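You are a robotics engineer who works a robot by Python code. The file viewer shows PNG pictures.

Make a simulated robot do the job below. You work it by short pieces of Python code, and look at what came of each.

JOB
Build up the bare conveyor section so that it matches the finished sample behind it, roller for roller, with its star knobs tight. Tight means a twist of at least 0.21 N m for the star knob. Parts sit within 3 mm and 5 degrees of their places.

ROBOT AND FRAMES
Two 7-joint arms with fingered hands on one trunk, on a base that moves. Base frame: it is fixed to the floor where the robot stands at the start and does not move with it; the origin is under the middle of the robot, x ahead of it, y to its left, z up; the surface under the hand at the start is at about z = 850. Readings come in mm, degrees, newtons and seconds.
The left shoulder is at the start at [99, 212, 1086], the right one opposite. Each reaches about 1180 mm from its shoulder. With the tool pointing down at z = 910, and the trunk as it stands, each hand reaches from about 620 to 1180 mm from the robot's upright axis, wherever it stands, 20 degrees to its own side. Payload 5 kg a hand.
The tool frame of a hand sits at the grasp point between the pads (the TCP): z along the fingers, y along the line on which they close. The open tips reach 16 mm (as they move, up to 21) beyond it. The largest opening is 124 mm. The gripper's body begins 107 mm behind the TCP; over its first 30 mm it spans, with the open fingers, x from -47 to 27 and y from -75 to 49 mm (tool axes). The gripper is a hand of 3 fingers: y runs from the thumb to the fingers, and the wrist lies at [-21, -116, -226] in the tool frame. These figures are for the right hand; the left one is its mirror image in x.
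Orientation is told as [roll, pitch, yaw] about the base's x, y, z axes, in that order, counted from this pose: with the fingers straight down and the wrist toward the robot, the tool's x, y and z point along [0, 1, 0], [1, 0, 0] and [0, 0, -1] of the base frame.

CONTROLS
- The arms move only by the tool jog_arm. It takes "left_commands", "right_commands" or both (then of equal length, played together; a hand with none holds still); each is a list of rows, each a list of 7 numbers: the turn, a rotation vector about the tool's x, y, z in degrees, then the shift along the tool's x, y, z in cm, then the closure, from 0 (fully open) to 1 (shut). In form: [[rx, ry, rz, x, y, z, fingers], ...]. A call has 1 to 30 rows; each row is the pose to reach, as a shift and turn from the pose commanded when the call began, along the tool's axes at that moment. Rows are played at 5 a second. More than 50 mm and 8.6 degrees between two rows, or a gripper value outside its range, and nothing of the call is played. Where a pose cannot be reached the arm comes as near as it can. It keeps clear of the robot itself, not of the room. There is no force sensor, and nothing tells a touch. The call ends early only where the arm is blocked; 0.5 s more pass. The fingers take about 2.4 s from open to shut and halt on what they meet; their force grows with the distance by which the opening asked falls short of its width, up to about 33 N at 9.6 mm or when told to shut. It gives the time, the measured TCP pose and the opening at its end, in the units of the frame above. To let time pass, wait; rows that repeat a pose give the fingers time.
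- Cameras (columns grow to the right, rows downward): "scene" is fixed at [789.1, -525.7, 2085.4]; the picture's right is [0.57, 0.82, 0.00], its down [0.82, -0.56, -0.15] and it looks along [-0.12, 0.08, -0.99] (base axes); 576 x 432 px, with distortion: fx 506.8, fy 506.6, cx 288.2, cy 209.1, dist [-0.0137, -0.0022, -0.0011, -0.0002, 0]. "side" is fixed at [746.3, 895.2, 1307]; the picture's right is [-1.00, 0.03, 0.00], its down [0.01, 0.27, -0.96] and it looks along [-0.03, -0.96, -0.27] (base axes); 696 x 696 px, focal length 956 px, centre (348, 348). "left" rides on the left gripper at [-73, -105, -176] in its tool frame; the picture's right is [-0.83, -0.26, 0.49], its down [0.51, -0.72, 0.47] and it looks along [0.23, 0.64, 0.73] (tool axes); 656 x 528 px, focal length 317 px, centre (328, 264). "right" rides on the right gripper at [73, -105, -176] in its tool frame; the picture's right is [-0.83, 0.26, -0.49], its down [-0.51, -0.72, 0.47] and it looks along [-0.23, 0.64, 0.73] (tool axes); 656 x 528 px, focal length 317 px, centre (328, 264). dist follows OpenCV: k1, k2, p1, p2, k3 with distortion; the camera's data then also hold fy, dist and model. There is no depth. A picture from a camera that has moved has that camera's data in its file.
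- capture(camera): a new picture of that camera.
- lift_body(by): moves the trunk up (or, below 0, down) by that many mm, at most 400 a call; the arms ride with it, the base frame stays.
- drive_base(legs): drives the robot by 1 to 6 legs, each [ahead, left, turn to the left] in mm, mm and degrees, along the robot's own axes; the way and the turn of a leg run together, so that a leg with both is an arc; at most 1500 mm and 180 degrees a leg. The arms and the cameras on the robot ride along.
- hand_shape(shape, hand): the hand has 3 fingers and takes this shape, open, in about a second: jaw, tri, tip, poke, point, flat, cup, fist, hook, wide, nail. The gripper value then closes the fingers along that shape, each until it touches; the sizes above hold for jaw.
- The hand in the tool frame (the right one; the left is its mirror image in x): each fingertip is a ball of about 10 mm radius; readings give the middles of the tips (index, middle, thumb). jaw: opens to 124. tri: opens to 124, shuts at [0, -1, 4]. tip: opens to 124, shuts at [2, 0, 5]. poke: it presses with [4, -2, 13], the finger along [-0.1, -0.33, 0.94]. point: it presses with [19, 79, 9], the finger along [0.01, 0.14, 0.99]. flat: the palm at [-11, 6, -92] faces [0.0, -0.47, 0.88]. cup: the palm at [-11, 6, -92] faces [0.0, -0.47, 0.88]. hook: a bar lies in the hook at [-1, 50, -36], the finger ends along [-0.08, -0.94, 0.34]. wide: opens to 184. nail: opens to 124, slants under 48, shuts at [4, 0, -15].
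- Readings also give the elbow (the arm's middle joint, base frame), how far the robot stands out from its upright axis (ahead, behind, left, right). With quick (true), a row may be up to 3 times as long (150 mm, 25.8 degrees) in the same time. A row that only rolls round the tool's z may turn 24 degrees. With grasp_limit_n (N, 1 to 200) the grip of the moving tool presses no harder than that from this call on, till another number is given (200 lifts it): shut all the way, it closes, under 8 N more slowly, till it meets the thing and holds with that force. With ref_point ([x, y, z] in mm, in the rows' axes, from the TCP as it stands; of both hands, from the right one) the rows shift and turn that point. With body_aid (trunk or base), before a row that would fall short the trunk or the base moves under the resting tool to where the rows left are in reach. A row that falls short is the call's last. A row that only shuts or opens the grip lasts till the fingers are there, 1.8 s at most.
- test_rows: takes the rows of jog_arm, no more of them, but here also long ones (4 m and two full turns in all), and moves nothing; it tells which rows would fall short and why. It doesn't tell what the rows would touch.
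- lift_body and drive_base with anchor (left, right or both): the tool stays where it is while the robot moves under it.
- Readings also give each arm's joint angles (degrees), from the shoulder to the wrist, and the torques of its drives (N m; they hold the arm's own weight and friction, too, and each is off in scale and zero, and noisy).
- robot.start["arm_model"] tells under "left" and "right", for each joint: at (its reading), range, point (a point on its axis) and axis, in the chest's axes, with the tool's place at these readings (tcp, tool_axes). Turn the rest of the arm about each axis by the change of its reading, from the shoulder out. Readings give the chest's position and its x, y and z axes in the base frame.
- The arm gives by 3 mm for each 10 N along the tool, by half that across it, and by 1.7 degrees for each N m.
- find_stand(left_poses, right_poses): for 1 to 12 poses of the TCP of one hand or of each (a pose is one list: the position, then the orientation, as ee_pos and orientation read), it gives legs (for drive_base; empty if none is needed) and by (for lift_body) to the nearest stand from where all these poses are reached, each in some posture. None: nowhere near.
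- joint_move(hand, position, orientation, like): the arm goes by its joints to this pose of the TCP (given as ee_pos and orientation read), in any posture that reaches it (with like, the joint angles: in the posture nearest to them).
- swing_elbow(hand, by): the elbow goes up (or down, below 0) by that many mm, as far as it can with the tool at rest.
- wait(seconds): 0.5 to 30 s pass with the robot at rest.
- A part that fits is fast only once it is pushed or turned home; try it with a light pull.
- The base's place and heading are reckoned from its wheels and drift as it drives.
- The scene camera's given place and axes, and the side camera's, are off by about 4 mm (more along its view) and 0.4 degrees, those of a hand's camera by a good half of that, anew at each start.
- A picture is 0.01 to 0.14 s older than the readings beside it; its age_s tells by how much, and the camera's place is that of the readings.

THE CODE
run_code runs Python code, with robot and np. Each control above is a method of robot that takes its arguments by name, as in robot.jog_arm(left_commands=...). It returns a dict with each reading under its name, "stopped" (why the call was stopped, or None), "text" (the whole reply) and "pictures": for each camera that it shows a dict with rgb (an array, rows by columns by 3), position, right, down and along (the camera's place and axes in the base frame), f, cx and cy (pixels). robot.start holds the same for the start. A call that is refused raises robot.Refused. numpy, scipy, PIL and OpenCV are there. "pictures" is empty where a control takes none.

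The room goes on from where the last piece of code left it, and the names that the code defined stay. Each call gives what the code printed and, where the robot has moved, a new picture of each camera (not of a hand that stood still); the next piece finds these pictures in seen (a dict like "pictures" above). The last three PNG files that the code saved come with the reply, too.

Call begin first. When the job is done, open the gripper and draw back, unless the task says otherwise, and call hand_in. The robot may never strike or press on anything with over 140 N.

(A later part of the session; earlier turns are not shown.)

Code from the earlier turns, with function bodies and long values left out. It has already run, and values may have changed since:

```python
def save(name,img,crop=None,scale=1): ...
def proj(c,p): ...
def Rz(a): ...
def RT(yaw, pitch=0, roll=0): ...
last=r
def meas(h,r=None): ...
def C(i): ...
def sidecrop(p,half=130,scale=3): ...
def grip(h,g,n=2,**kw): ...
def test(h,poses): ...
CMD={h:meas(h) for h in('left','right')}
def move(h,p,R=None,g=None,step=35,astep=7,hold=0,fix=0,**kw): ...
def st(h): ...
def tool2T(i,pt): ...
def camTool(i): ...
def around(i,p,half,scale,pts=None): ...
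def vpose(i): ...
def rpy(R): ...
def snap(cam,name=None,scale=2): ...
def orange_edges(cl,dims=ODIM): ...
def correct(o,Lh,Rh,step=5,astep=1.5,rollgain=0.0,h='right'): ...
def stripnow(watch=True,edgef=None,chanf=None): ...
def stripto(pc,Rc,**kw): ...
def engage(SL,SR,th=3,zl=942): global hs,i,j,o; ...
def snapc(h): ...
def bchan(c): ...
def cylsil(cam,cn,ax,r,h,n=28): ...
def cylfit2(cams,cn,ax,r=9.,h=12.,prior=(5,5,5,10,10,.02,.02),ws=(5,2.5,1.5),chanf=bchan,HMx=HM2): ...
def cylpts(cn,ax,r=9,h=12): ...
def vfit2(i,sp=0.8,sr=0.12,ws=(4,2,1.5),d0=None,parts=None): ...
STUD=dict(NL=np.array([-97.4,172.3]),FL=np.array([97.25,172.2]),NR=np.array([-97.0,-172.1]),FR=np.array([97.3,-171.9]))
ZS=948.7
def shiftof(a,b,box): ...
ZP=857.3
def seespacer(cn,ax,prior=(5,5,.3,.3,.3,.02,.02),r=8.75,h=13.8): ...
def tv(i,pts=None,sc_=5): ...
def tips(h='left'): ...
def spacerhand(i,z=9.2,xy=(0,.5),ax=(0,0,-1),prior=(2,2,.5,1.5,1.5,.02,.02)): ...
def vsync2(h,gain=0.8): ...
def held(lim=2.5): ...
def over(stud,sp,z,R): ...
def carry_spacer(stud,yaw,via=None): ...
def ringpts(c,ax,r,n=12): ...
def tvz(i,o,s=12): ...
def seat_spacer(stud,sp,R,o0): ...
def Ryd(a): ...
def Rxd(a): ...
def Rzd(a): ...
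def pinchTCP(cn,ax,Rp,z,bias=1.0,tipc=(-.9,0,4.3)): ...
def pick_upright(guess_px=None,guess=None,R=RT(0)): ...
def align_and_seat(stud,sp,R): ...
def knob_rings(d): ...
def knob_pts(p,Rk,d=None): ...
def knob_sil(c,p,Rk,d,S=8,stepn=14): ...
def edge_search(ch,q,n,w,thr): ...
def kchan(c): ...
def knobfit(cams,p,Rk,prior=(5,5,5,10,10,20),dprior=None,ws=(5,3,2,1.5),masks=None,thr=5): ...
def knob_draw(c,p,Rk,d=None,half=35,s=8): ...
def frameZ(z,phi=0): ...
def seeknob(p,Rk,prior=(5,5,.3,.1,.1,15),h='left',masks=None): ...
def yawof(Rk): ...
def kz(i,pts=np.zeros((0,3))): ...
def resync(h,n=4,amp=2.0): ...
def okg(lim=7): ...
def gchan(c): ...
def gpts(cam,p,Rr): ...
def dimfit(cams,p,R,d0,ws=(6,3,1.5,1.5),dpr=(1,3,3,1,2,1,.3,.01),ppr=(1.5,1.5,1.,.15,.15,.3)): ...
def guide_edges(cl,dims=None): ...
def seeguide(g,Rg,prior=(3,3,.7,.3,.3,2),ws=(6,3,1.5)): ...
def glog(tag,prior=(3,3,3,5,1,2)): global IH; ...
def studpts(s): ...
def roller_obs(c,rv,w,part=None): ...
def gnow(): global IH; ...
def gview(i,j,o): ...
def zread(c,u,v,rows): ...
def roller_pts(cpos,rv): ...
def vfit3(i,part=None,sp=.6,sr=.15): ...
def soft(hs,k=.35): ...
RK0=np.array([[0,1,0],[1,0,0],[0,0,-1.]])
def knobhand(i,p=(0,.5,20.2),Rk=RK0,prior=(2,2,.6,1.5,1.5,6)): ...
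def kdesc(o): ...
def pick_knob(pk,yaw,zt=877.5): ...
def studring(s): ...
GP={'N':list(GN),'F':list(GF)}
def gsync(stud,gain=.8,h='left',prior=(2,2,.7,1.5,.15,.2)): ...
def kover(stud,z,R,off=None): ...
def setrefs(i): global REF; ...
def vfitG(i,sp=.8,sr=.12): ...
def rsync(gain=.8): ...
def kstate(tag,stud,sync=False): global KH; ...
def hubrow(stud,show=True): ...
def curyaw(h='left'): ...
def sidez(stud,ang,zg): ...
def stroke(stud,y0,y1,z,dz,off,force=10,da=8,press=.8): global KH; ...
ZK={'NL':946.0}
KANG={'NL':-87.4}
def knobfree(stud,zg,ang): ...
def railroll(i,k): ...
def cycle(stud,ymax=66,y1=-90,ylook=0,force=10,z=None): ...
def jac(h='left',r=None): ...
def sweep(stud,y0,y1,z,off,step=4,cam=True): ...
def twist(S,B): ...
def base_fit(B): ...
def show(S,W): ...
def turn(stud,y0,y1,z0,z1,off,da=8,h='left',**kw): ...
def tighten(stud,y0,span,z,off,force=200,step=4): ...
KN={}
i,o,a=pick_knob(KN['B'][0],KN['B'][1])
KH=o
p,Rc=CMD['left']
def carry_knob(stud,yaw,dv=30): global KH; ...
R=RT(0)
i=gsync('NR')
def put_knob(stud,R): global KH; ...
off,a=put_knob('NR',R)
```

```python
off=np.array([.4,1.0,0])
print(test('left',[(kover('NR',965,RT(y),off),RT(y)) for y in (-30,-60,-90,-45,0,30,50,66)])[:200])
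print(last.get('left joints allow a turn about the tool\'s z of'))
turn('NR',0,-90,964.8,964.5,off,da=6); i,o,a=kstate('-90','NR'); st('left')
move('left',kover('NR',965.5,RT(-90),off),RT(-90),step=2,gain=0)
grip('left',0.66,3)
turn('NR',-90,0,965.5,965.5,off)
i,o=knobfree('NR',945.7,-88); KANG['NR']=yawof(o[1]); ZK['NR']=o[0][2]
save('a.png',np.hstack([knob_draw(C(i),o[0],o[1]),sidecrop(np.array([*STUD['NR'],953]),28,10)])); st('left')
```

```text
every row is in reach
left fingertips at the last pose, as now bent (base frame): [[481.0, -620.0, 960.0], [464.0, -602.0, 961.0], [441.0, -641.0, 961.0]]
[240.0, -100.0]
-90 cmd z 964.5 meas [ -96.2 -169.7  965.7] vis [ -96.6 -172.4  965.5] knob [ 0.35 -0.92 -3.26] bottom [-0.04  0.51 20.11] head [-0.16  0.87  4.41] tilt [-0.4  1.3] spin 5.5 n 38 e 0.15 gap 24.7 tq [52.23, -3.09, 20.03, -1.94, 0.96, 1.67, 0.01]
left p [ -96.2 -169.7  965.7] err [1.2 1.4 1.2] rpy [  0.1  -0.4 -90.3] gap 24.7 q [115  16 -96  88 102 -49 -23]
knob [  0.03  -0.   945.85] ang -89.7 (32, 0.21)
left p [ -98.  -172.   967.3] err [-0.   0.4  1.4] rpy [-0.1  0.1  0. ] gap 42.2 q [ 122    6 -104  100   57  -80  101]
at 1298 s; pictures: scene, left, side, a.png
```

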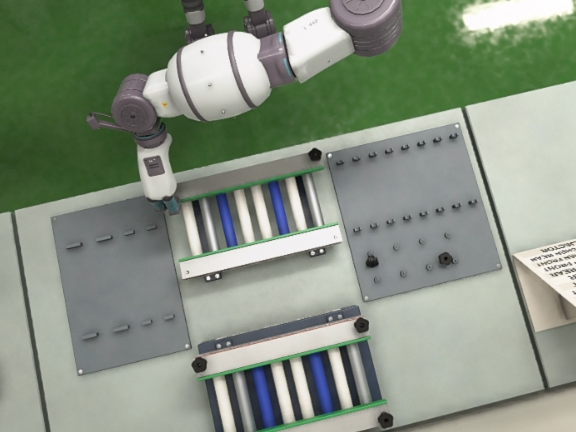

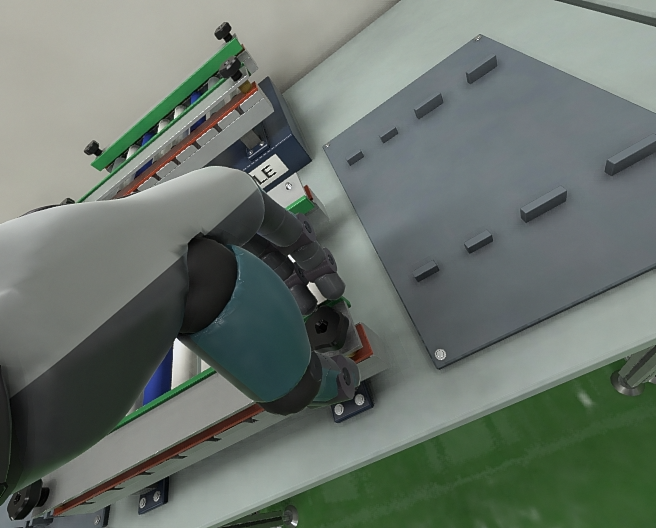

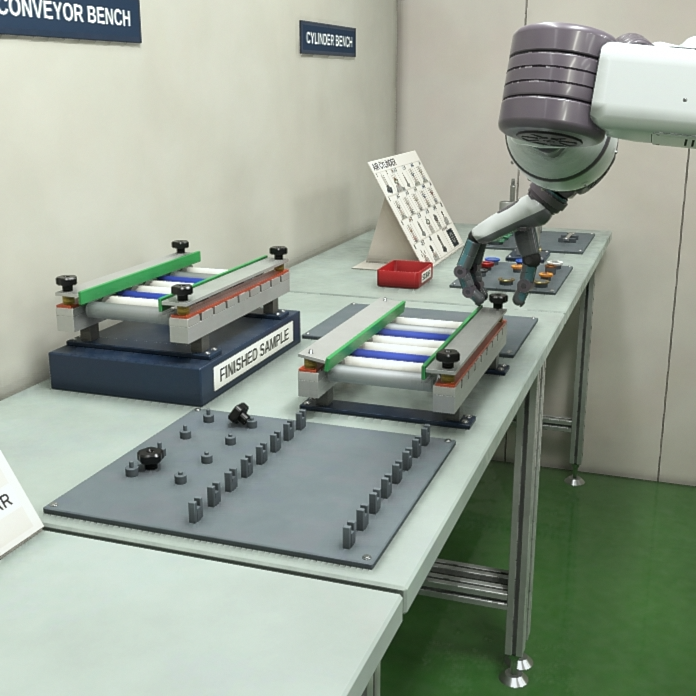

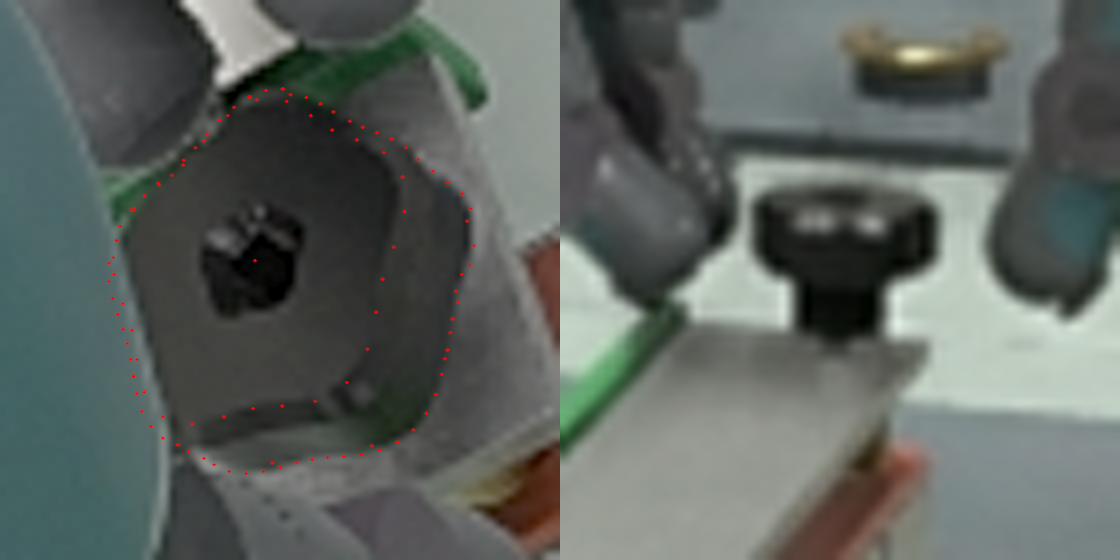

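```python
def cycle(stud,ymax=66,y1=-90,ylook=0,force=10,z=None,roll=True):
    a=KANG[stud]; y0=ymax-((ymax-a)%72); z=max(ZK[stud]+19.7,964.2) if z is None else z
    dz=(y0-y1)/360*1.0
    i0,i1,o0,o1=stroke(stud,y0,y1,z,dz,off,force=force)
    turn(stud,y1,ylook,z-dz,z,off)
    i,o=knobfree(stud,ZK[stud]-dz,y1+np.degrees(np.arctan2(o1[1][0,0],o1[1][1,0]))); lag=(yawof(o[1])-y1+36)%72-36
    pv=vpose(i)[0]; e=pv-CMD['left'][0]; CMD['left']=(CMD['left'][0]+.5*e,CMD['left'][1])
    KANG[stud]=yawof(o[1]); ZK[stud]=.5*(o[0][2]+ZK[stud]-dz); print('y0',round(y0,1),'lag',round(lag,1),'vis-cmd',np.round(e,1),'q',np.round(last['left_joint angles']).astype(int).tolist())
    if roll: oo=railroll(i,stud[0]); REF[:]=[tuple(GP[k]) if k==stud[0] else r for k,r in zip('NF',REF)]
    return lag,np.vstack([knob_draw(C(i),o[0],o[1])[70:490,70:490],sidecrop(np.array([*STUD[stud],950]),21,10)])
off=np.array([.7,.7,0]); ims=[]
for k in range(4):
    lag,a=cycle('NR',roll=False); ims.append(a)
    if abs(lag)>13: break
save('a.png',np.hstack(ims))
```

```text
spin 2.9 -> 3.4 pos [-0.1  1.  19.7] [ 0.6 -0.7 19.8] gap 23.4 tq [0.99, 1.45, -0.09]
knob [ -0.06   0.25 945.26] ang -18.1 (33, 0.23)
y0 54.3 lag -0.1 vis-cmd [ 0.3 -0.4  0.5] q [123, 6, -104, 100, 57, -80, 100]
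spin 0.4 -> 4.6 pos [ 0.8  2.1 19.6] [ 0.6  1.  19.7] gap 24.7 tq [0.78, 1.84, 0.02]
knob [  0.01   0.03 944.77] ang -85.0 (36, 0.3)
y0 53.9 lag 5.0 vis-cmd [-0.3  0.5 -0.4] q [120, 7, -101, 100, 54, -82, 99]
spin -1.1 -> 3.6 pos [ 0.1  2.  19.7] [ 0.8  0.7 19.7] gap 25.2 tq [1.25, 1.39, 0.13]
knob [  0.11  -0.1  944.63] ang -90.7 (32, 0.25)
y0 59.0 lag -0.7 vis-cmd [ 0.  -0.2 -1. ] q [123, 6, -105, 100, 57, -80, 101]
spin -0.9 -> 5.2 pos [-0.3  2.2 19.7] [ 0.   1.3 19.8] gap 26.1 tq [1.06, 1.28, 0.08]
knob [ -0.06   0.22 944.22] ang -88.1 (33, 0.26)
y0 53.3 lag 1.9 vis-cmd [-0.4  0.2 -0.5] q [120, 7, -102, 100, 54, -82, 99]
at 1352 s; pictures: scene, side, a.png
```

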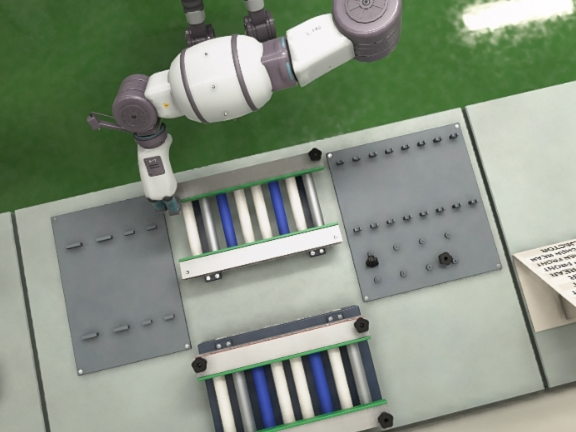

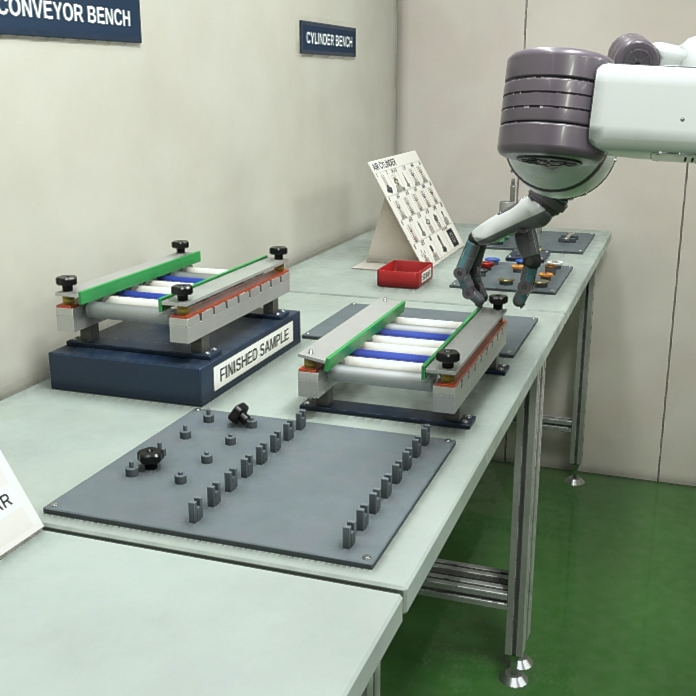

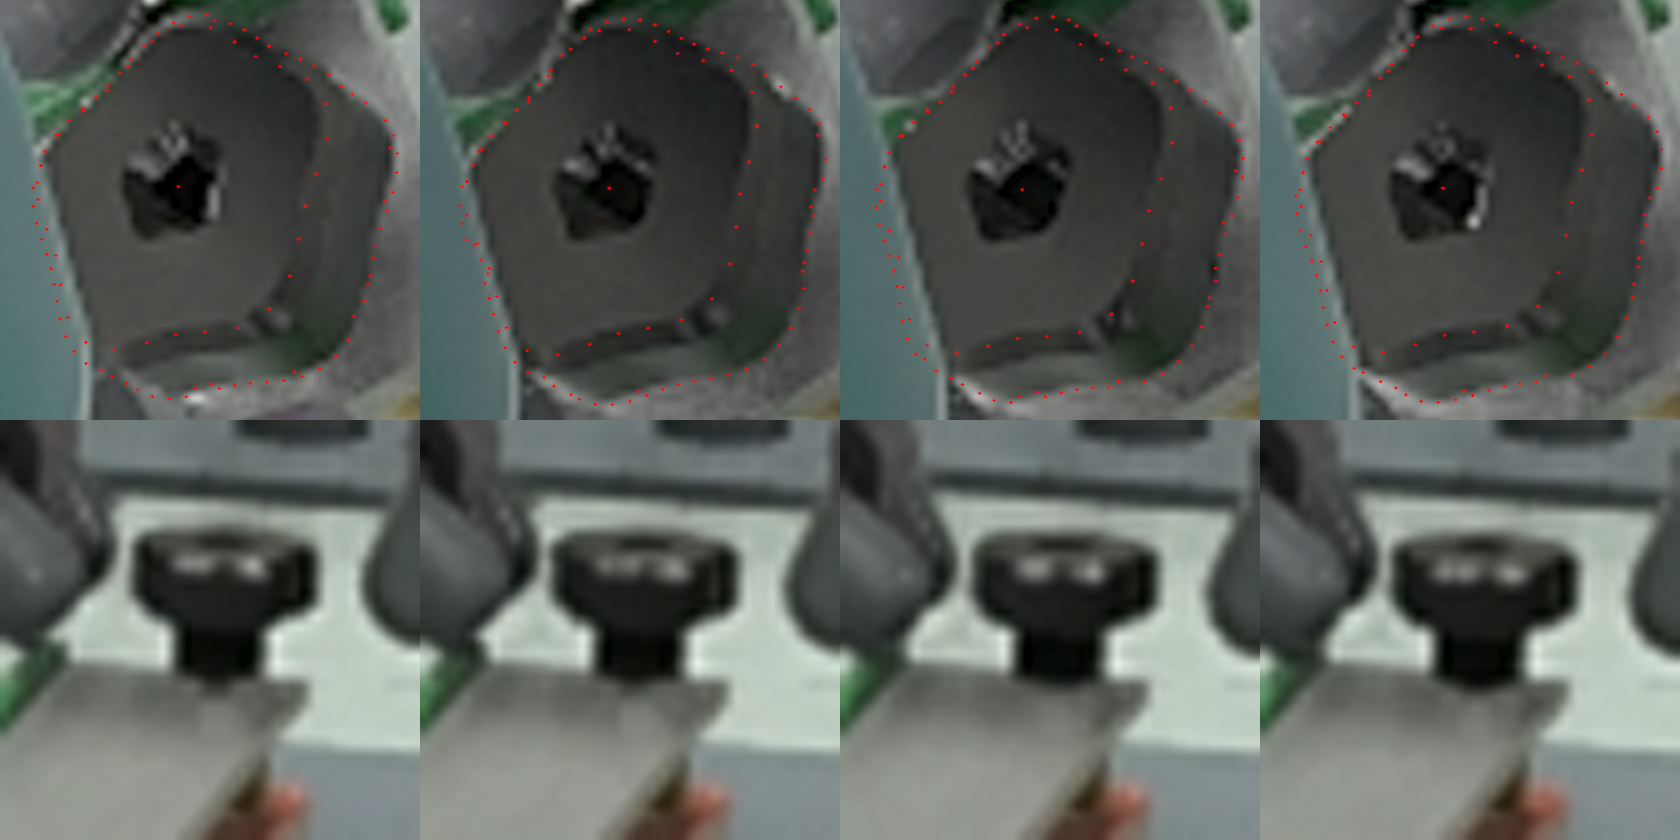

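```python
ims=[]
for k in range(7):
    lag,a=cycle('NR',roll=False); ims.append(a)
    if abs(lag)>11: break
save('a.png',np.hstack(ims[-4:]))
```

```text
spin 0.7 -> 4.3 pos [-0.1  1.8 20. ] [ 0.2  0.4 20.1] gap 25.3 tq [0.81, 1.83, -0.06]
knob [  0.07   0.04 943.98] ang -85.5 (36, 0.29)
y0 55.9 lag 4.5 vis-cmd [ 0.5 -0.5 -0.4] q [122, 6, -104, 99, 56, -80, 100]
spin -2.1 -> 3.4 pos [-0.2  1.5 20.4] [ 0.4 -0.2 20.5] gap 23.8 tq [0.66, 1.66, -0.1]
knob [  0.08   0.04 943.2 ] ang -88.5 (35, 0.25)
y0 58.5 lag 1.5 vis-cmd [ 0.   0.2 -0. ] q [121, 7, -102, 100, 55, -82, 99]
spin 0.6 -> 4.6 pos [ 0.3  1.9 20.9] [ 0.6  0.6 20.9] gap 22.9 tq [0.8, 2.38, 0.11]
knob [  0.1    0.02 943.36] ang -87.8 (31, 0.21)
y0 55.5 lag 2.2 vis-cmd [-0.2 -0.3 -0. ] q [121, 6, -103, 100, 56, -81, 100]
spin -1.9 -> 3.7 pos [-0.2  1.8 21.1] [ 0.1  0.5 21.1] gap 24.6 tq [0.77, 1.76, -0.23]
knob [  0.08   0.09 942.24] ang -88.2 (37, 0.27)
y0 56.2 lag 1.8 vis-cmd [ 0.1 -0.4 -0.4] q [123, 6, -105, 100, 57, -80, 101]
spin -0.8 -> 5.7 pos [ 0.1  1.9 21.7] [ 0.4  0.7 21.7] gap 22.8 tq [0.8, 1.61, -0.11]
knob [ -0.01   0.33 942.23] ang -87.3 (35, 0.4)
y0 55.8 lag 2.7 vis-cmd [ 0.1 -0.8 -0.1] q [123, 6, -105, 100, 57, -80, 101]
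spin 2.6 -> 13.3 pos [ 0.1  1.6 22.1] [-0.2  0.8 22.1] gap 22.3 tq [0.87, 1.43, -0.22]
knob [  0.22  -0.17 942.8 ] ang -76.3 (28, 0.1)
y0 56.7 lag 13.7 vis-cmd [ 0.6 -0.5 -0.9] q [120, 7, -102, 100, 55, -82, 99]
at 1431 s; pictures: scene, side, a.png
```

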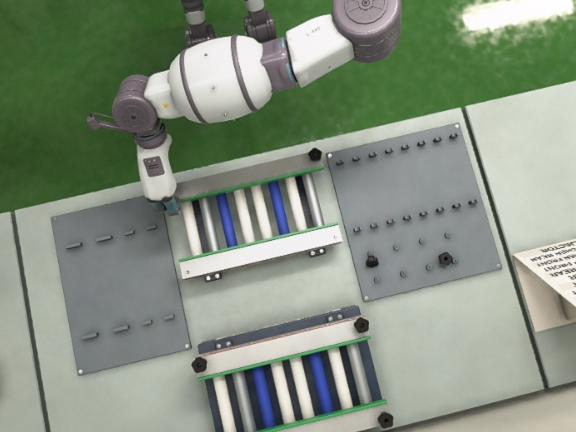

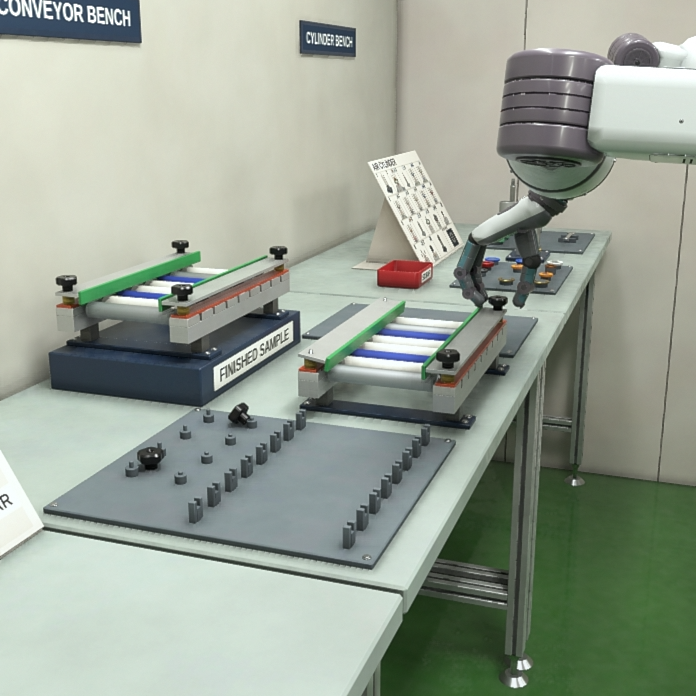

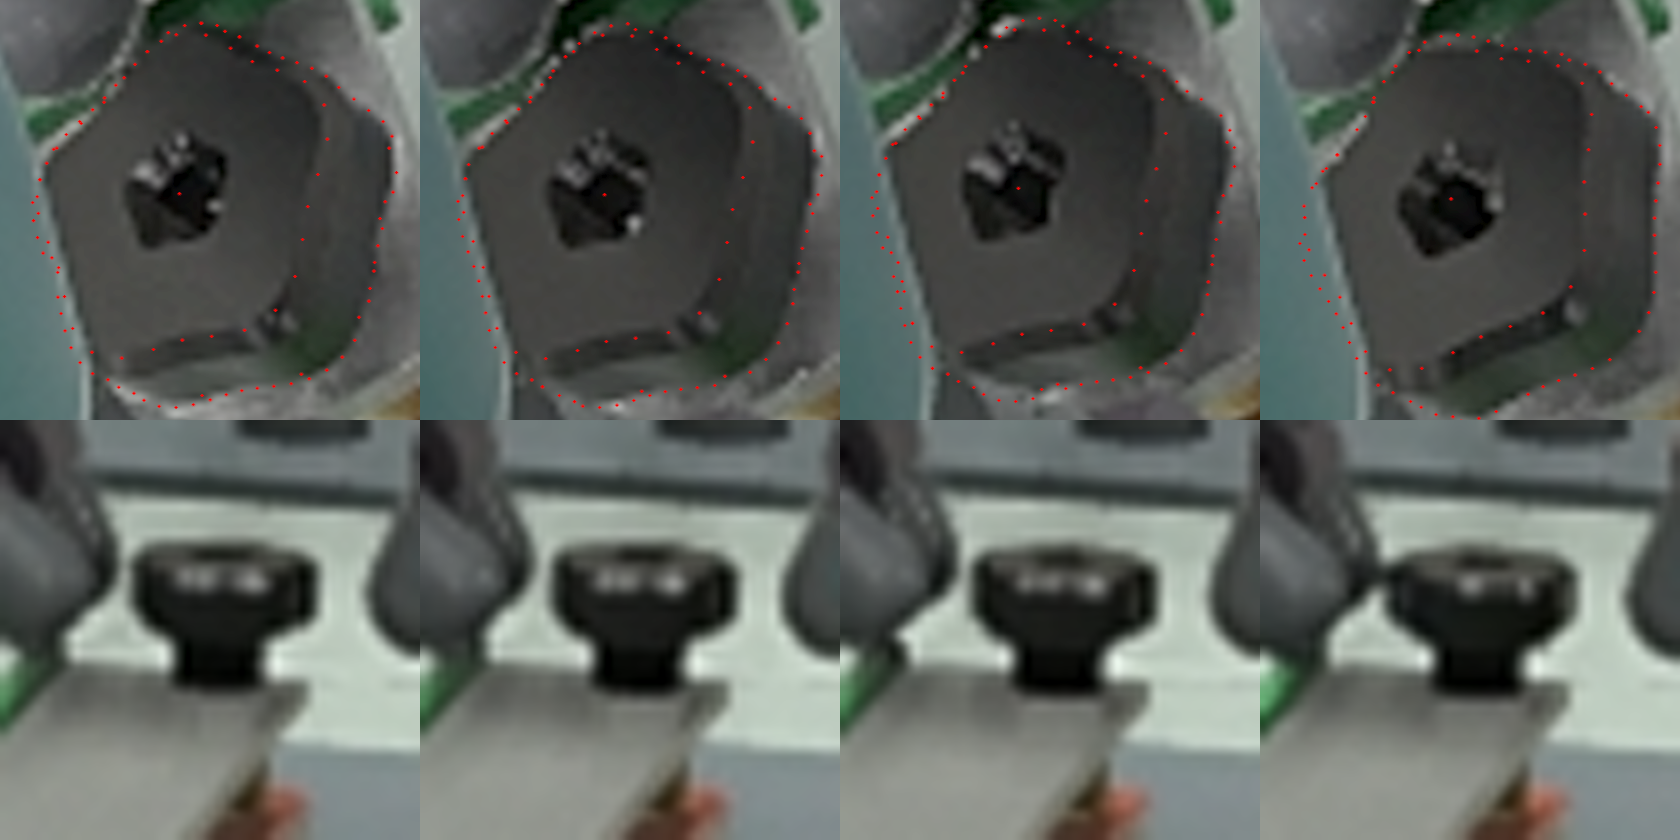

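```python
def finish_stroke(stud,span,ymax=10,ylook=0):
    y0=ymax-((ymax-KANG[stud])%72); z=963.8
    S,W=tighten(stud,y0,span,z,off)
    turn(stud,curyaw(),ylook,z,z,off); i,o=knobfree(stud,942.1,S[-1]['y']+S[-1]['sp'])
    e=vpose(i)[0]-CMD['left'][0]; CMD['left']=(CMD['left'][0]+.5*e,CMD['left'][1])
    adv=(y0-yawof(o[1])+5)%72-5; print('turned (mod 72)',round(adv,1)); KANG[stud]=yawof(o[1])
    return S,W,np.hstack([kz(S[k]['i']) for k in (len(S)//2,-1)]+[knob_draw(C(i),o[0],o[1])])
ZK['NR']=942.1
S,W,a=finish_stroke('NR',80); save('a.png',a)
```

```text
base7 -0.079
left p [ -97.8 -172.   963.4] err [-0.1  0.6 -0.3] rpy [-0.1  0.  -4.4] gap 42.5 q [ 122    7 -104  100   56  -77   97]
(21.4, [[-12.0, 19.0, 5.2], [12.5, 20.7, 5.3], [-0.1, -21.6, 3.2]])
-8.3 spin 5.7 knob -2.6 tq7 -0.04 F [-1.8  0.6  0.1] Tz 0.13 gap 20.7 [-12.7  12.5  -1.8]
-12.3 spin 7.0 knob -5.3 tq7 0.08 F [-3.   1.  -0.7] Tz 0.06 gap 20.4 [-12.7  12.7  -2.7]
-16.3 spin 9.0 knob -7.3 tq7 0.05 F [-2.7  1.  -3.3] Tz 0.12 gap 20.5 [-12.7  12.7  -2.7]
-20.3 spin 7.6 knob -12.7 tq7 -0.21 F [-2.   0.2 -1.9] Tz 0.36 gap 20.3 [-12.7  12.7  -2.1]
-24.3 spin 7.9 knob -16.4 tq7 -0.16 F [-2.4  0.1 -2.2] Tz 0.31 gap 20.3 [-13.3  12.7  -1.1]
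-28.3 spin 7.1 knob -21.2 tq7 -0.07 F [-2.1  0.6 -1.8] Tz 0.18 gap 20.3 [-13.3  12.7  -1.1]
-32.3 spin 12.3 knob -20.0 tq7 -0.08 F [-2.1  1.8 -2.7] Tz 0.23 gap 20.3 [-13.3  12.7  -1.1]
-36.3 spin 5.7 knob -30.6 tq7 0.16 F [-1.6  4.3 -2.3] Tz -0.06 gap 19.6 [-13.3  12.8  -1.1]
-40.3 spin 2.8 knob -37.5 tq7 -0.17 F [-1.1  2.6 -3.3] Tz 0.29 gap 19.7 [-13.3  12.2  -0.2]
-44.3 spin 3.1 knob -41.2 tq7 -0.36 F [-0.6  2.8 -2.4] Tz 0.48 gap 19.7 [-13.3  12.2  -0.2]
-48.3 spin 2.6 knob -45.7 tq7 0.09 F [-1.5  4.1 -0.3] Tz -0.04 gap 19.7 [-13.3  12.2  -0.2]
-52.3 spin 2.9 knob -49.4 tq7 -0.1 F [-1.1  4.4 -0.8] Tz 0.17 gap 19.7 [-13.3  12.2  -0.2]
-56.3 spin 3.0 knob -53.3 tq7 -0.19 F [ 0.6  3.4 -1.4] Tz 0.18 gap 19.7 [-13.3  12.2  -0.2]
-60.3 spin 4.5 knob -55.8 tq7 -0.15 F [0.4 7.3 0.4] Tz 0.19 gap 19.6 [-13.3  12.2  -0.2]
-64.3 spin 4.4 knob -59.9 tq7 0.02 F [ 1.6  5.3 -1.7] Tz -0.11 gap 19.6 [-13.3  12.2  -0.2]
-68.3 spin 4.4 knob -63.9 tq7 -0.23 F [ 1.6  6.6 -2.9] Tz 0.24 gap 19.6 [-13.3  12.2  -0.9]
-72.3 spin 7.3 knob -65.0 tq7 -0.11 F [ 2.5  5.8 -2.6] Tz 0.02 gap 19.5 [-13.3  12.2  -1.6]
-76.3 spin 6.6 knob -69.7 tq7 -0.24 F [ 0.4  2.7 -3.9] Tz 0.24 gap 19.5 [-13.3  12.2  -1.8]
-80.3 spin 6.5 knob -73.8 tq7 -0.27 F [ 0.4  3.4 -2.4] Tz 0.26 gap 19.4 [-13.3  12.2  -1.8]
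-84.3 spin 7.3 knob -77.0 tq7 -0.18 F [ 0.4  3.1 -1.7] Tz 0.13 gap 19.4 [-13.3  11.8  -1.8]
mean Tz 0.169 mean tq7 -0.108
left p [ -96.7 -170.7  963.4] err [ 1.1  0.8 -0.4] rpy [  0.   -0.4 -83.7] gap 19.4 q [117  16 -99  90  99 -44 -13]
knob [  0.08   0.12 942.1 ] ang -75.0 (32, 0.26)
turned (mod 72) -1.3
at 1466 s; pictures: scene, side, a.png
```

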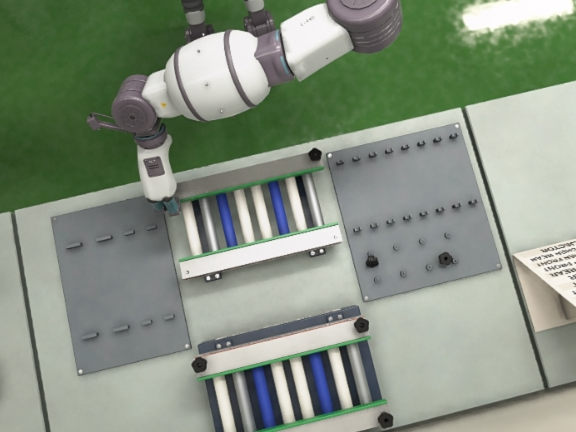

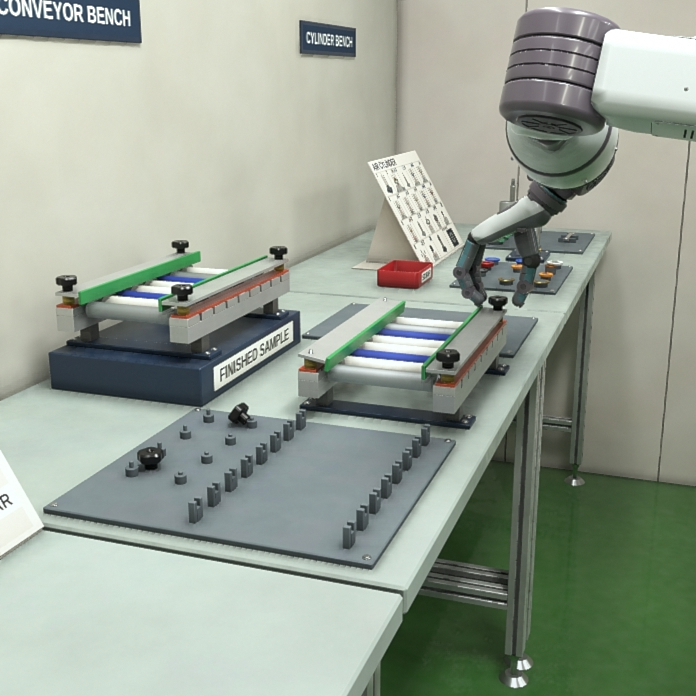

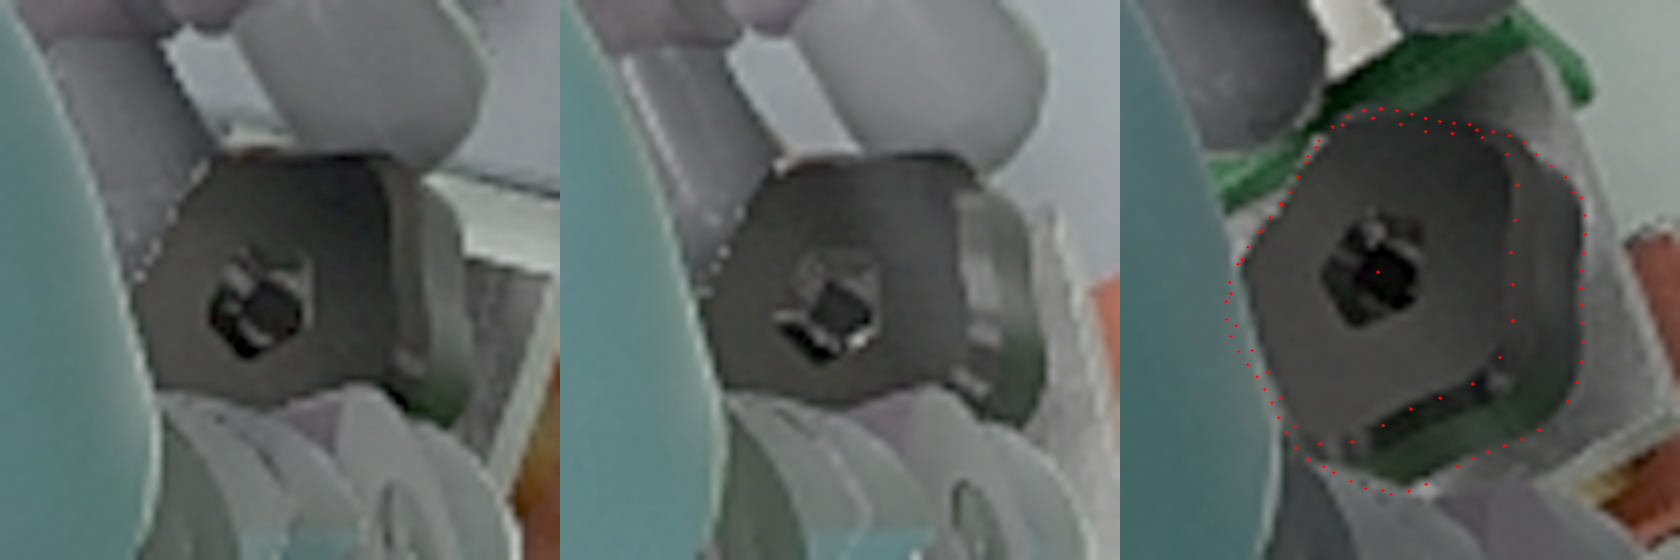

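```python
S,W,a=finish_stroke('NR',76); save('a.png',a)
```

```text
base7 -0.055
left p [ -97.2 -171.8  964.3] err [0.4 0.7 0.4] rpy [ 0.1  0.  -3. ] gap 43.2 q [ 126    6 -109  100   59  -74  101]
(23.3, [[-13.3, 18.4, 5.0], [13.2, 20.9, 3.7], [-0.4, -23.1, 3.7]])
-7.0 spin 3.6 knob -3.4 tq7 -0.09 F [-0.   0.3 -0.8] Tz 0.02 gap 22.9 [-12.   13.3  -1.5]
-11.0 spin 6.3 knob -4.7 tq7 -0.17 F [-2.8  2.  -0.1] Tz 0.29 gap 21.1 [-13.   13.3  -3.5]
-15.0 spin 10.9 knob -4.1 tq7 -0.26 F [-2.8  1.   0.2] Tz 0.39 gap 21.1 [-13.   13.4  -3.3]
-19.0 spin 13.9 knob -5.1 tq7 -0.1 F [-3.9  1.4 -0.5] Tz 0.27 gap 20.5 [-13.   13.4  -3.3]
-23.0 spin 14.1 knob -8.9 tq7 -0.01 F [-3.5  2.1 -0.9] Tz 0.17 gap 20.5 [-13.   13.4  -3.3]
-27.0 spin 14.5 knob -12.5 tq7 -0.23 F [-3.7  4.3  1.8] Tz 0.47 gap 20.2 [-13.   12.7  -3.2]
-31.0 spin 13.8 knob -17.2 tq7 -0.18 F [-0.4  1.8 -1.3] Tz 0.22 gap 20.1 [-13.   12.7  -2.5]
-35.0 spin 9.9 knob -25.1 tq7 0.06 F [-0.3  3.2  0.3] Tz -0.07 gap 20.2 [-13.   13.   -2.5]
-39.0 spin 10.5 knob -28.5 tq7 -0.06 F [ 1.   3.5 -1.1] Tz 0.04 gap 20.2 [-13.   13.   -1.1]
-43.0 spin 10.7 knob -32.3 tq7 -0.26 F [0.5 3.3 0.1] Tz 0.31 gap 20.4 [-13.   13.   -1.1]
-47.0 spin 11.0 knob -36.0 tq7 -0.48 F [ 1.7  1.  -2. ] Tz 0.5 gap 20.4 [-13.   13.   -1.1]
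-51.0 spin 12.4 knob -38.6 tq7 -0.44 F [ 1.8  1.4 -0.5] Tz 0.43 gap 20.4 [-13.   13.   -1.1]
-55.0 spin 10.7 knob -44.3 tq7 -0.26 F [2.  4.1 1. ] Tz 0.25 gap 20.4 [-13.   13.   -1.1]
-59.0 spin 9.5 knob -49.5 tq7 -0.39 F [ 3.1  5.2 -2. ] Tz 0.42 gap 20.3 [-13.   13.1  -1.1]
-63.0 spin 14.5 knob -48.5 tq7 -0.54 F [4.5 2.2 0.3] Tz 0.42 gap 20.4 [-13.   13.1  -1.1]
-67.0 spin 14.3 knob -52.7 tq7 -0.66 F [ 8.5  2.3 -1.7] Tz 0.4 gap 20.4 [-12.9  12.9  -0.1]
-71.0 spin 20.1 knob -50.9 tq7 -0.45 F [8.9 4.7 0.4] Tz 0.15 gap 20.4 [-13.3  12.9  -0.7]
-75.0 spin 23.8 knob -51.2 tq7 -0.69 F [ 8.1  2.8 -2.7] Tz 0.49 gap 20.4 [-12.7  13.1  -1.5]
-79.0 spin 30.0 knob -49.0 tq7 -0.68 F [ 8.9  2.7 -2.7] Tz 0.45 gap 20.7 [-12.5  12.5  -3.5]
mean Tz 0.296 mean tq7 -0.31
left p [ -99.9 -172.5  963.3] err [-2.  -1.  -0.5] rpy [ -0.3   0.  -77.9] gap 20.7 q [ 123   15 -106   93   98  -38   -3]
knob [ -0.09   0.23 941.87] ang -45.1 (28, 0.32)
turned (mod 72) 42.1
at 1500 s; pictures: scene, side, a.png
```

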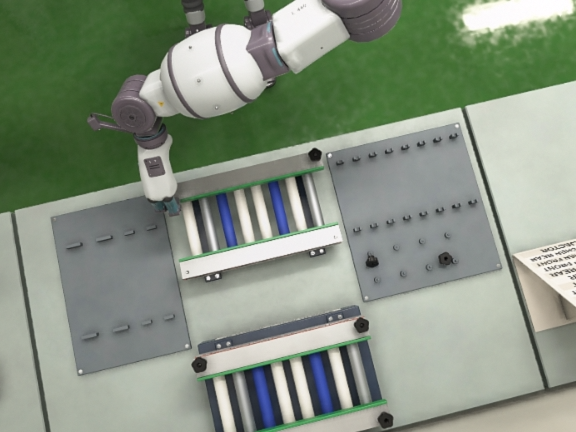

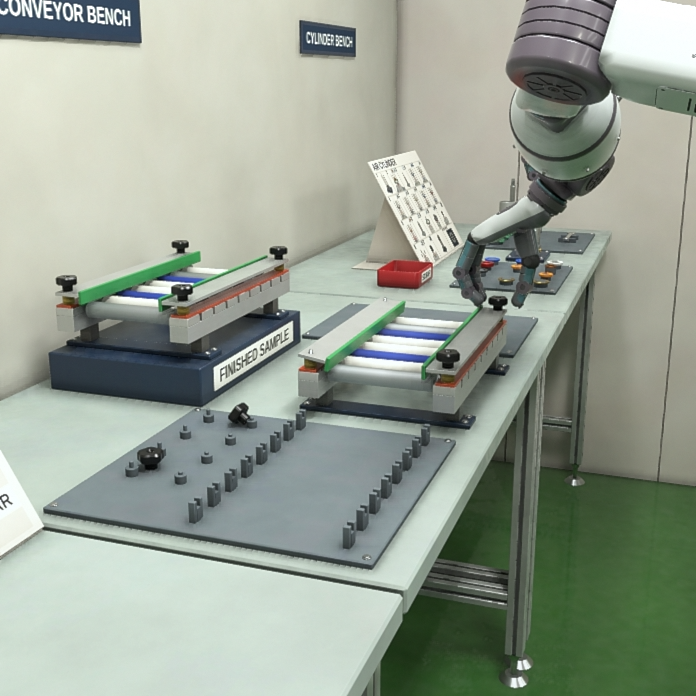

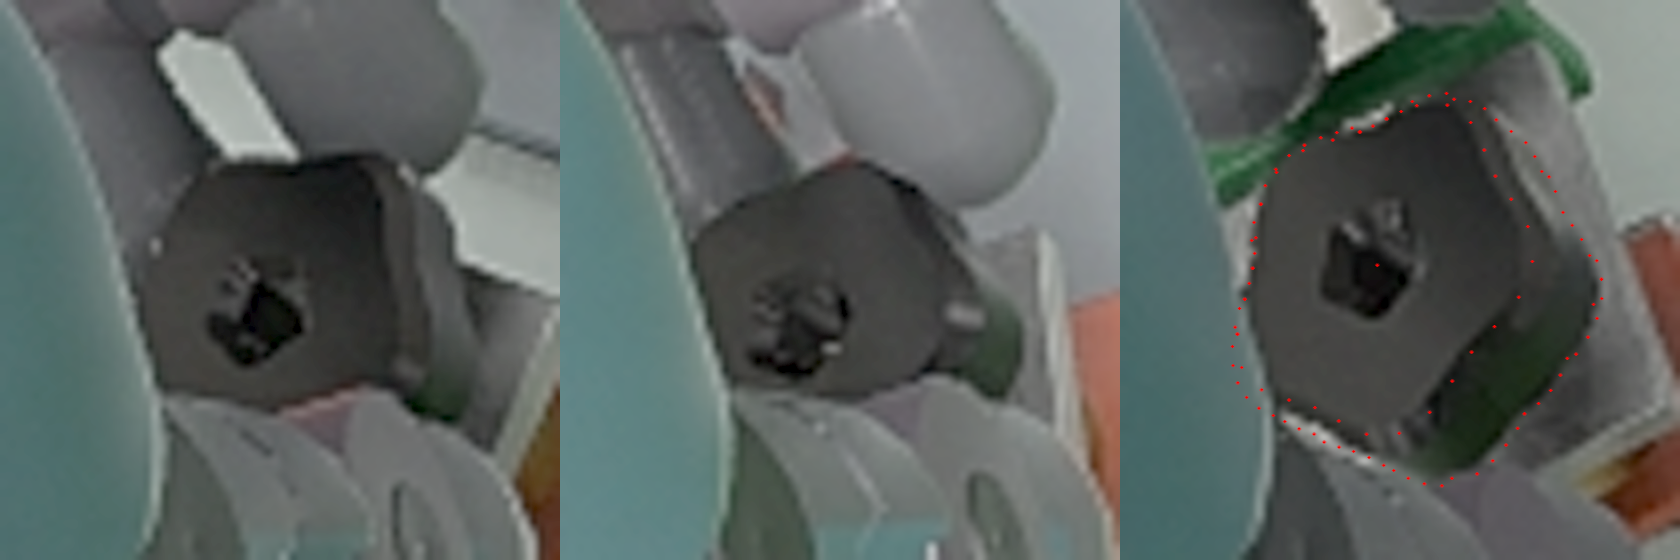

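```python
import inspect
r=move('left',kover('NR',1010,RT(0),off),RT(0),step=12)
print(meas('left'))
```

```text
(array([ -96.37, -173.01, 1008.9 ]), array([[ 0.,  1.,  0.],
       [ 1., -0.,  0.],
       [ 0.,  0., -1.]]))
at 1501 s; pictures: scene, left, side
```

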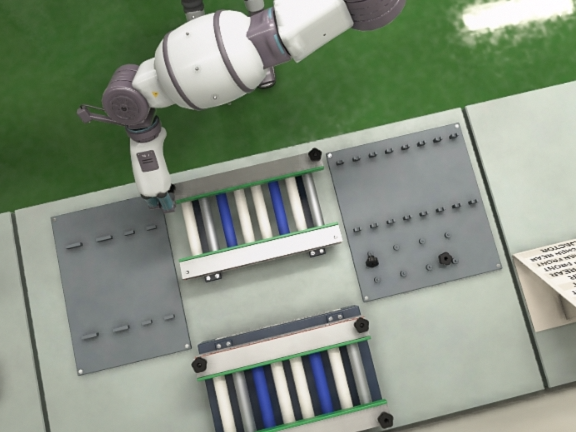

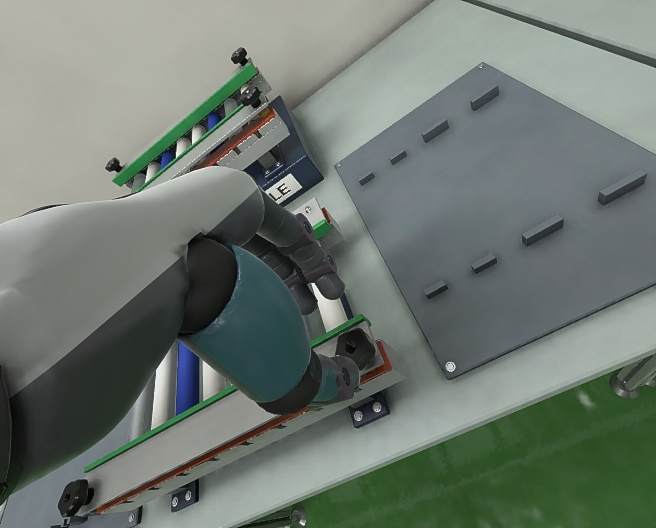

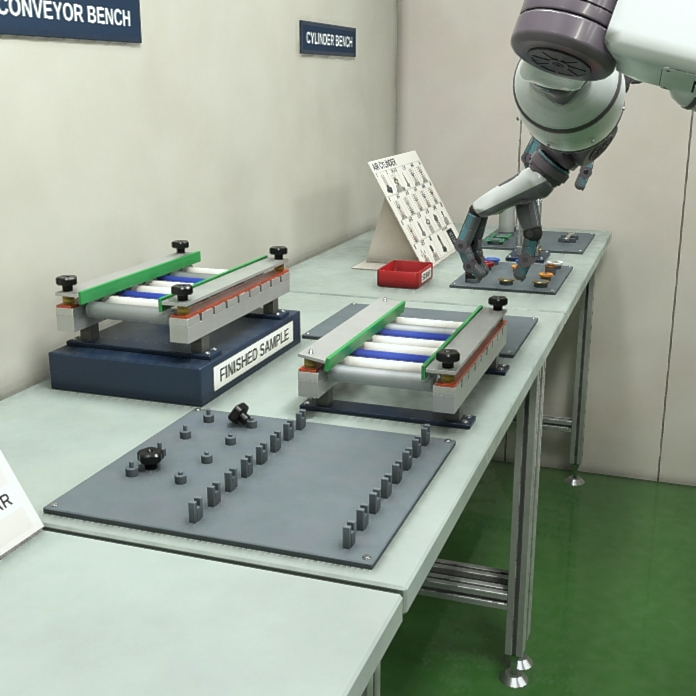

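```python
print(test('left',[([-60,100,1040],RT(0)),([60,424,1020],RT(0)),([236,424,922],RT(-2)),([206,424,877.5],RT(-2))]))
move('left',[-90,-170,1040],RT(0),step=15)
move('left',[-40,200,1040],RT(0),step=35); move('left',[60,424,1020],RT(0),step=35); st('left'); print(last['left_elbow'])
print(test('left',[([236,424,922],RT(-2)),([206,424,877.5],RT(-2))]))
```

```text
every row is in reach
left fingertips at the last pose, as now bent (base frame): [[974.0, -195.0, 873.0], [984.0, -173.0, 874.0], [921.0, -160.0, 874.0]]
left p [  59.3  423.3 1019.6] err [-0.6 -0.6 -0.3] rpy [-0.1  0.1 -0.1] gap 42.4 q [ 134   58 -117   94   74  -49   44]
[426.6, 266.8, 1326.0]
every row is in reach
left fingertips at the last pose, as now bent (base frame): [[977.0, -195.0, 873.0], [987.0, -173.0, 874.0], [924.0, -160.0, 874.0]]
at 1507 s; pictures: scene, left, side
```

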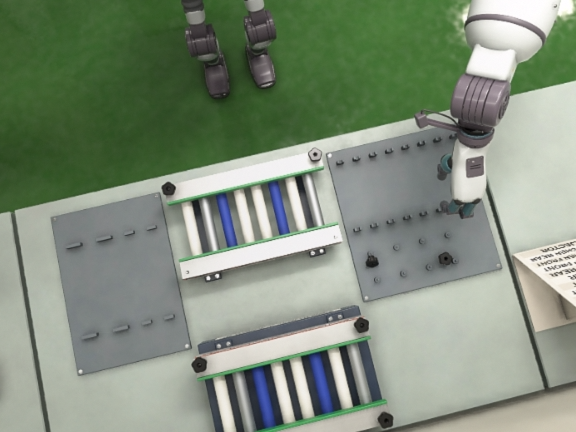

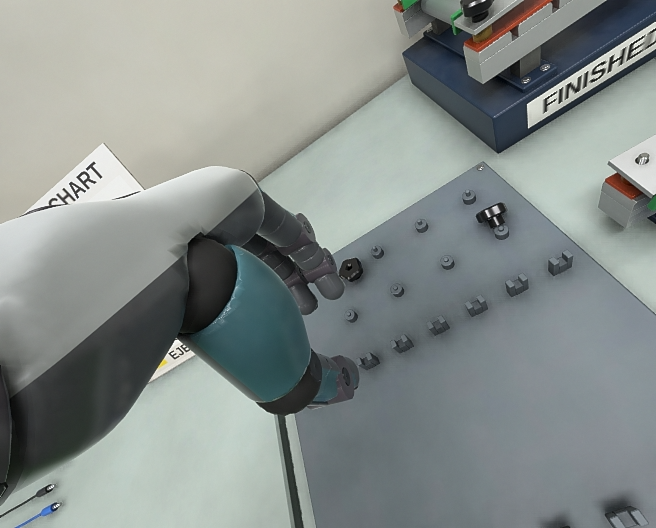

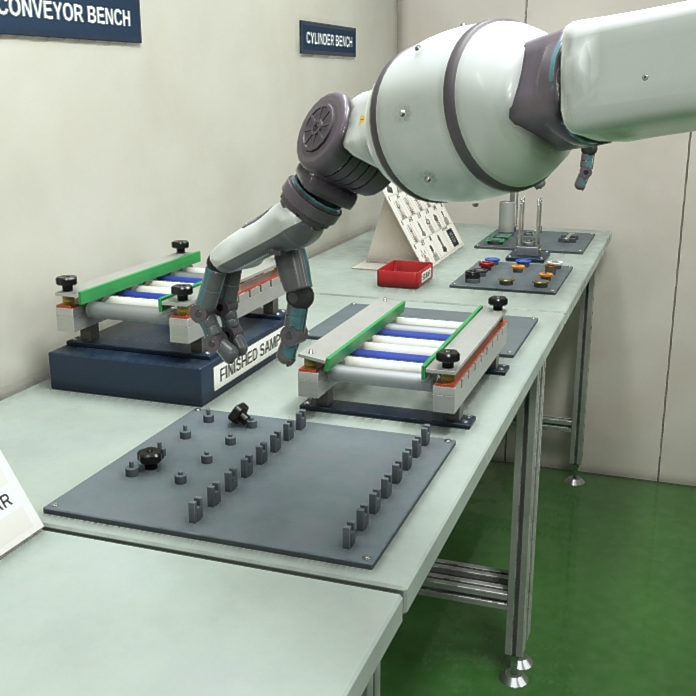

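```python
grip('left',0.70,2)
pk=np.array([206.1,424.4,ZP]); R=RT(-2)
move('left',[150,424,960],R,step=25)
move('left',pk+R@[30,0,0]+[0,0,65],R,step=20); st('left')
i,pk,Rk,o=seeknob(pk,Rz(12.8)); print(pk,yawof(Rk),o[3:],tips())
save('a.png',knob_draw(camTool(i),o[0],o[1]))
```

```text
left p [207.2 453.8 921.5] err [ 0.1 -0.5 -0.7] rpy [ 0.1  0.1 -2. ] gap 37.8 q [ 120   42 -114   59   91  -38   20]
[205.3  424.65 857.24] 11.611507207303303 (62, 0.2) (37.8, [[-12.7, 27.3, 5.7], [12.3, 27.9, 4.9], [0.0, -29.4, 4.7]])
at 1510 s; pictures: scene, left, side, a.png
```

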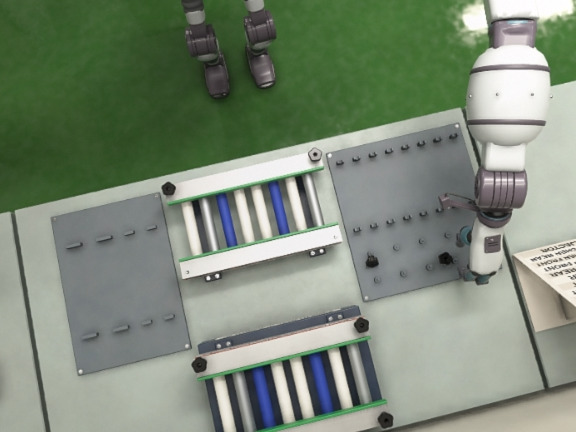

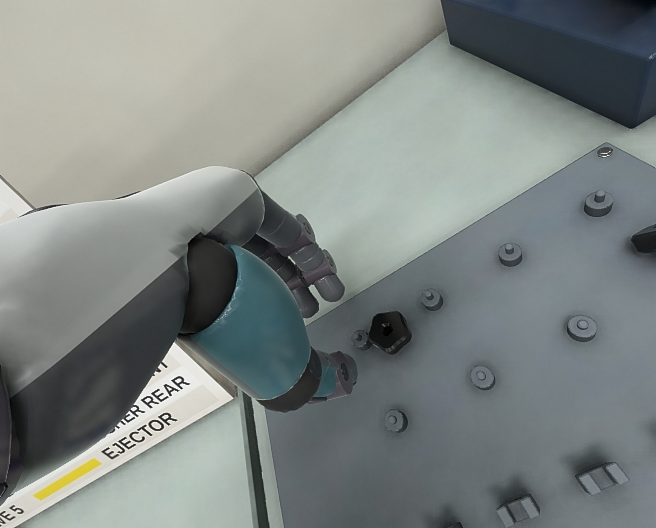

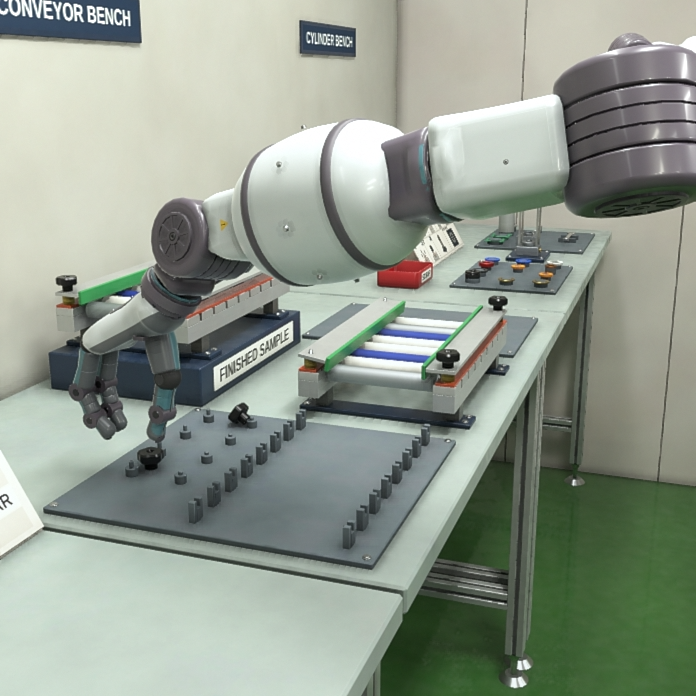

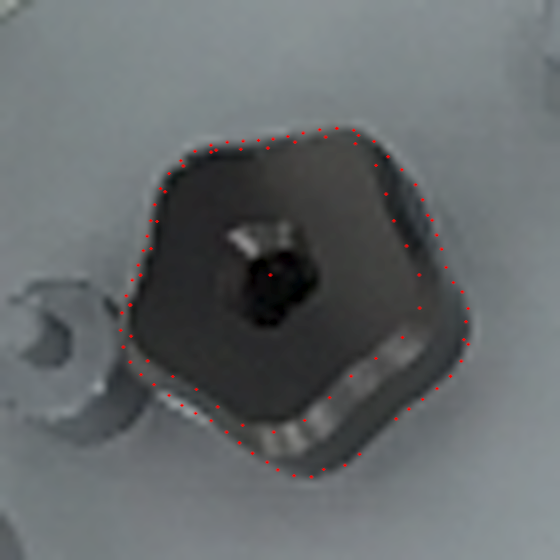

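```python
R=RT(-1); zt=877.8; tp=np.array([pk[0],pk[1],zt])-R@np.array([0,.2,0])
move('left',tp+[0,0,25],R,step=15)
move('left',tp,R,step=7,gain=0); st('left')
grip('left',1.0,4,grasp_limit_n=10); print(tips())
move('left',tp+[0,0,7],R,step=4,gain=0); print(tips())
i=snap('left'); 
for s0 in (-12,0,12):
    o=knobhand(i,p=(0,.5,zt-ZP),Rk=RK0@Rz(s0),prior=(2,2,.6,1.5,1.5,10)); print(s0,kdesc(o))
save('a.png',np.hstack([knob_draw(camTool(i),o[0],o[1]),kz(i)]))
```

```text
left p [205.6 424.6 879.5] err [ 0.5 -0.1  1.7] rpy [ 0.2  0.  -1. ] gap 37.8 q [ 118   39 -116   60   87  -35   28]
(25.6, [[-12.1, 21.5, 4.8], [13.8, 21.8, 5.1], [-0.4, -24.2, 2.9]])
(25.5, [[-12.1, 21.5, 4.8], [11.4, 21.7, 5.3], [-0.4, -24.2, 2.9]])
-12 bottom [-0.08  1.21 20.49] head [-0.12  1.28  4.79] tilt [-0.1  0.2] spin -0.7 n 25 e 0.53
0 bottom [-0.41  0.12 20.58] head [-0.39  0.51  4.88] tilt [0.1 1.4] spin 14.0 n 38 e 0.35
12 bottom [-0.43  0.02 20.55] head [-0.36  0.37  4.85] tilt [0.3 1.3] spin 15.9 n 37 e 0.31
at 1515 s; pictures: scene, left, side, a.png
```

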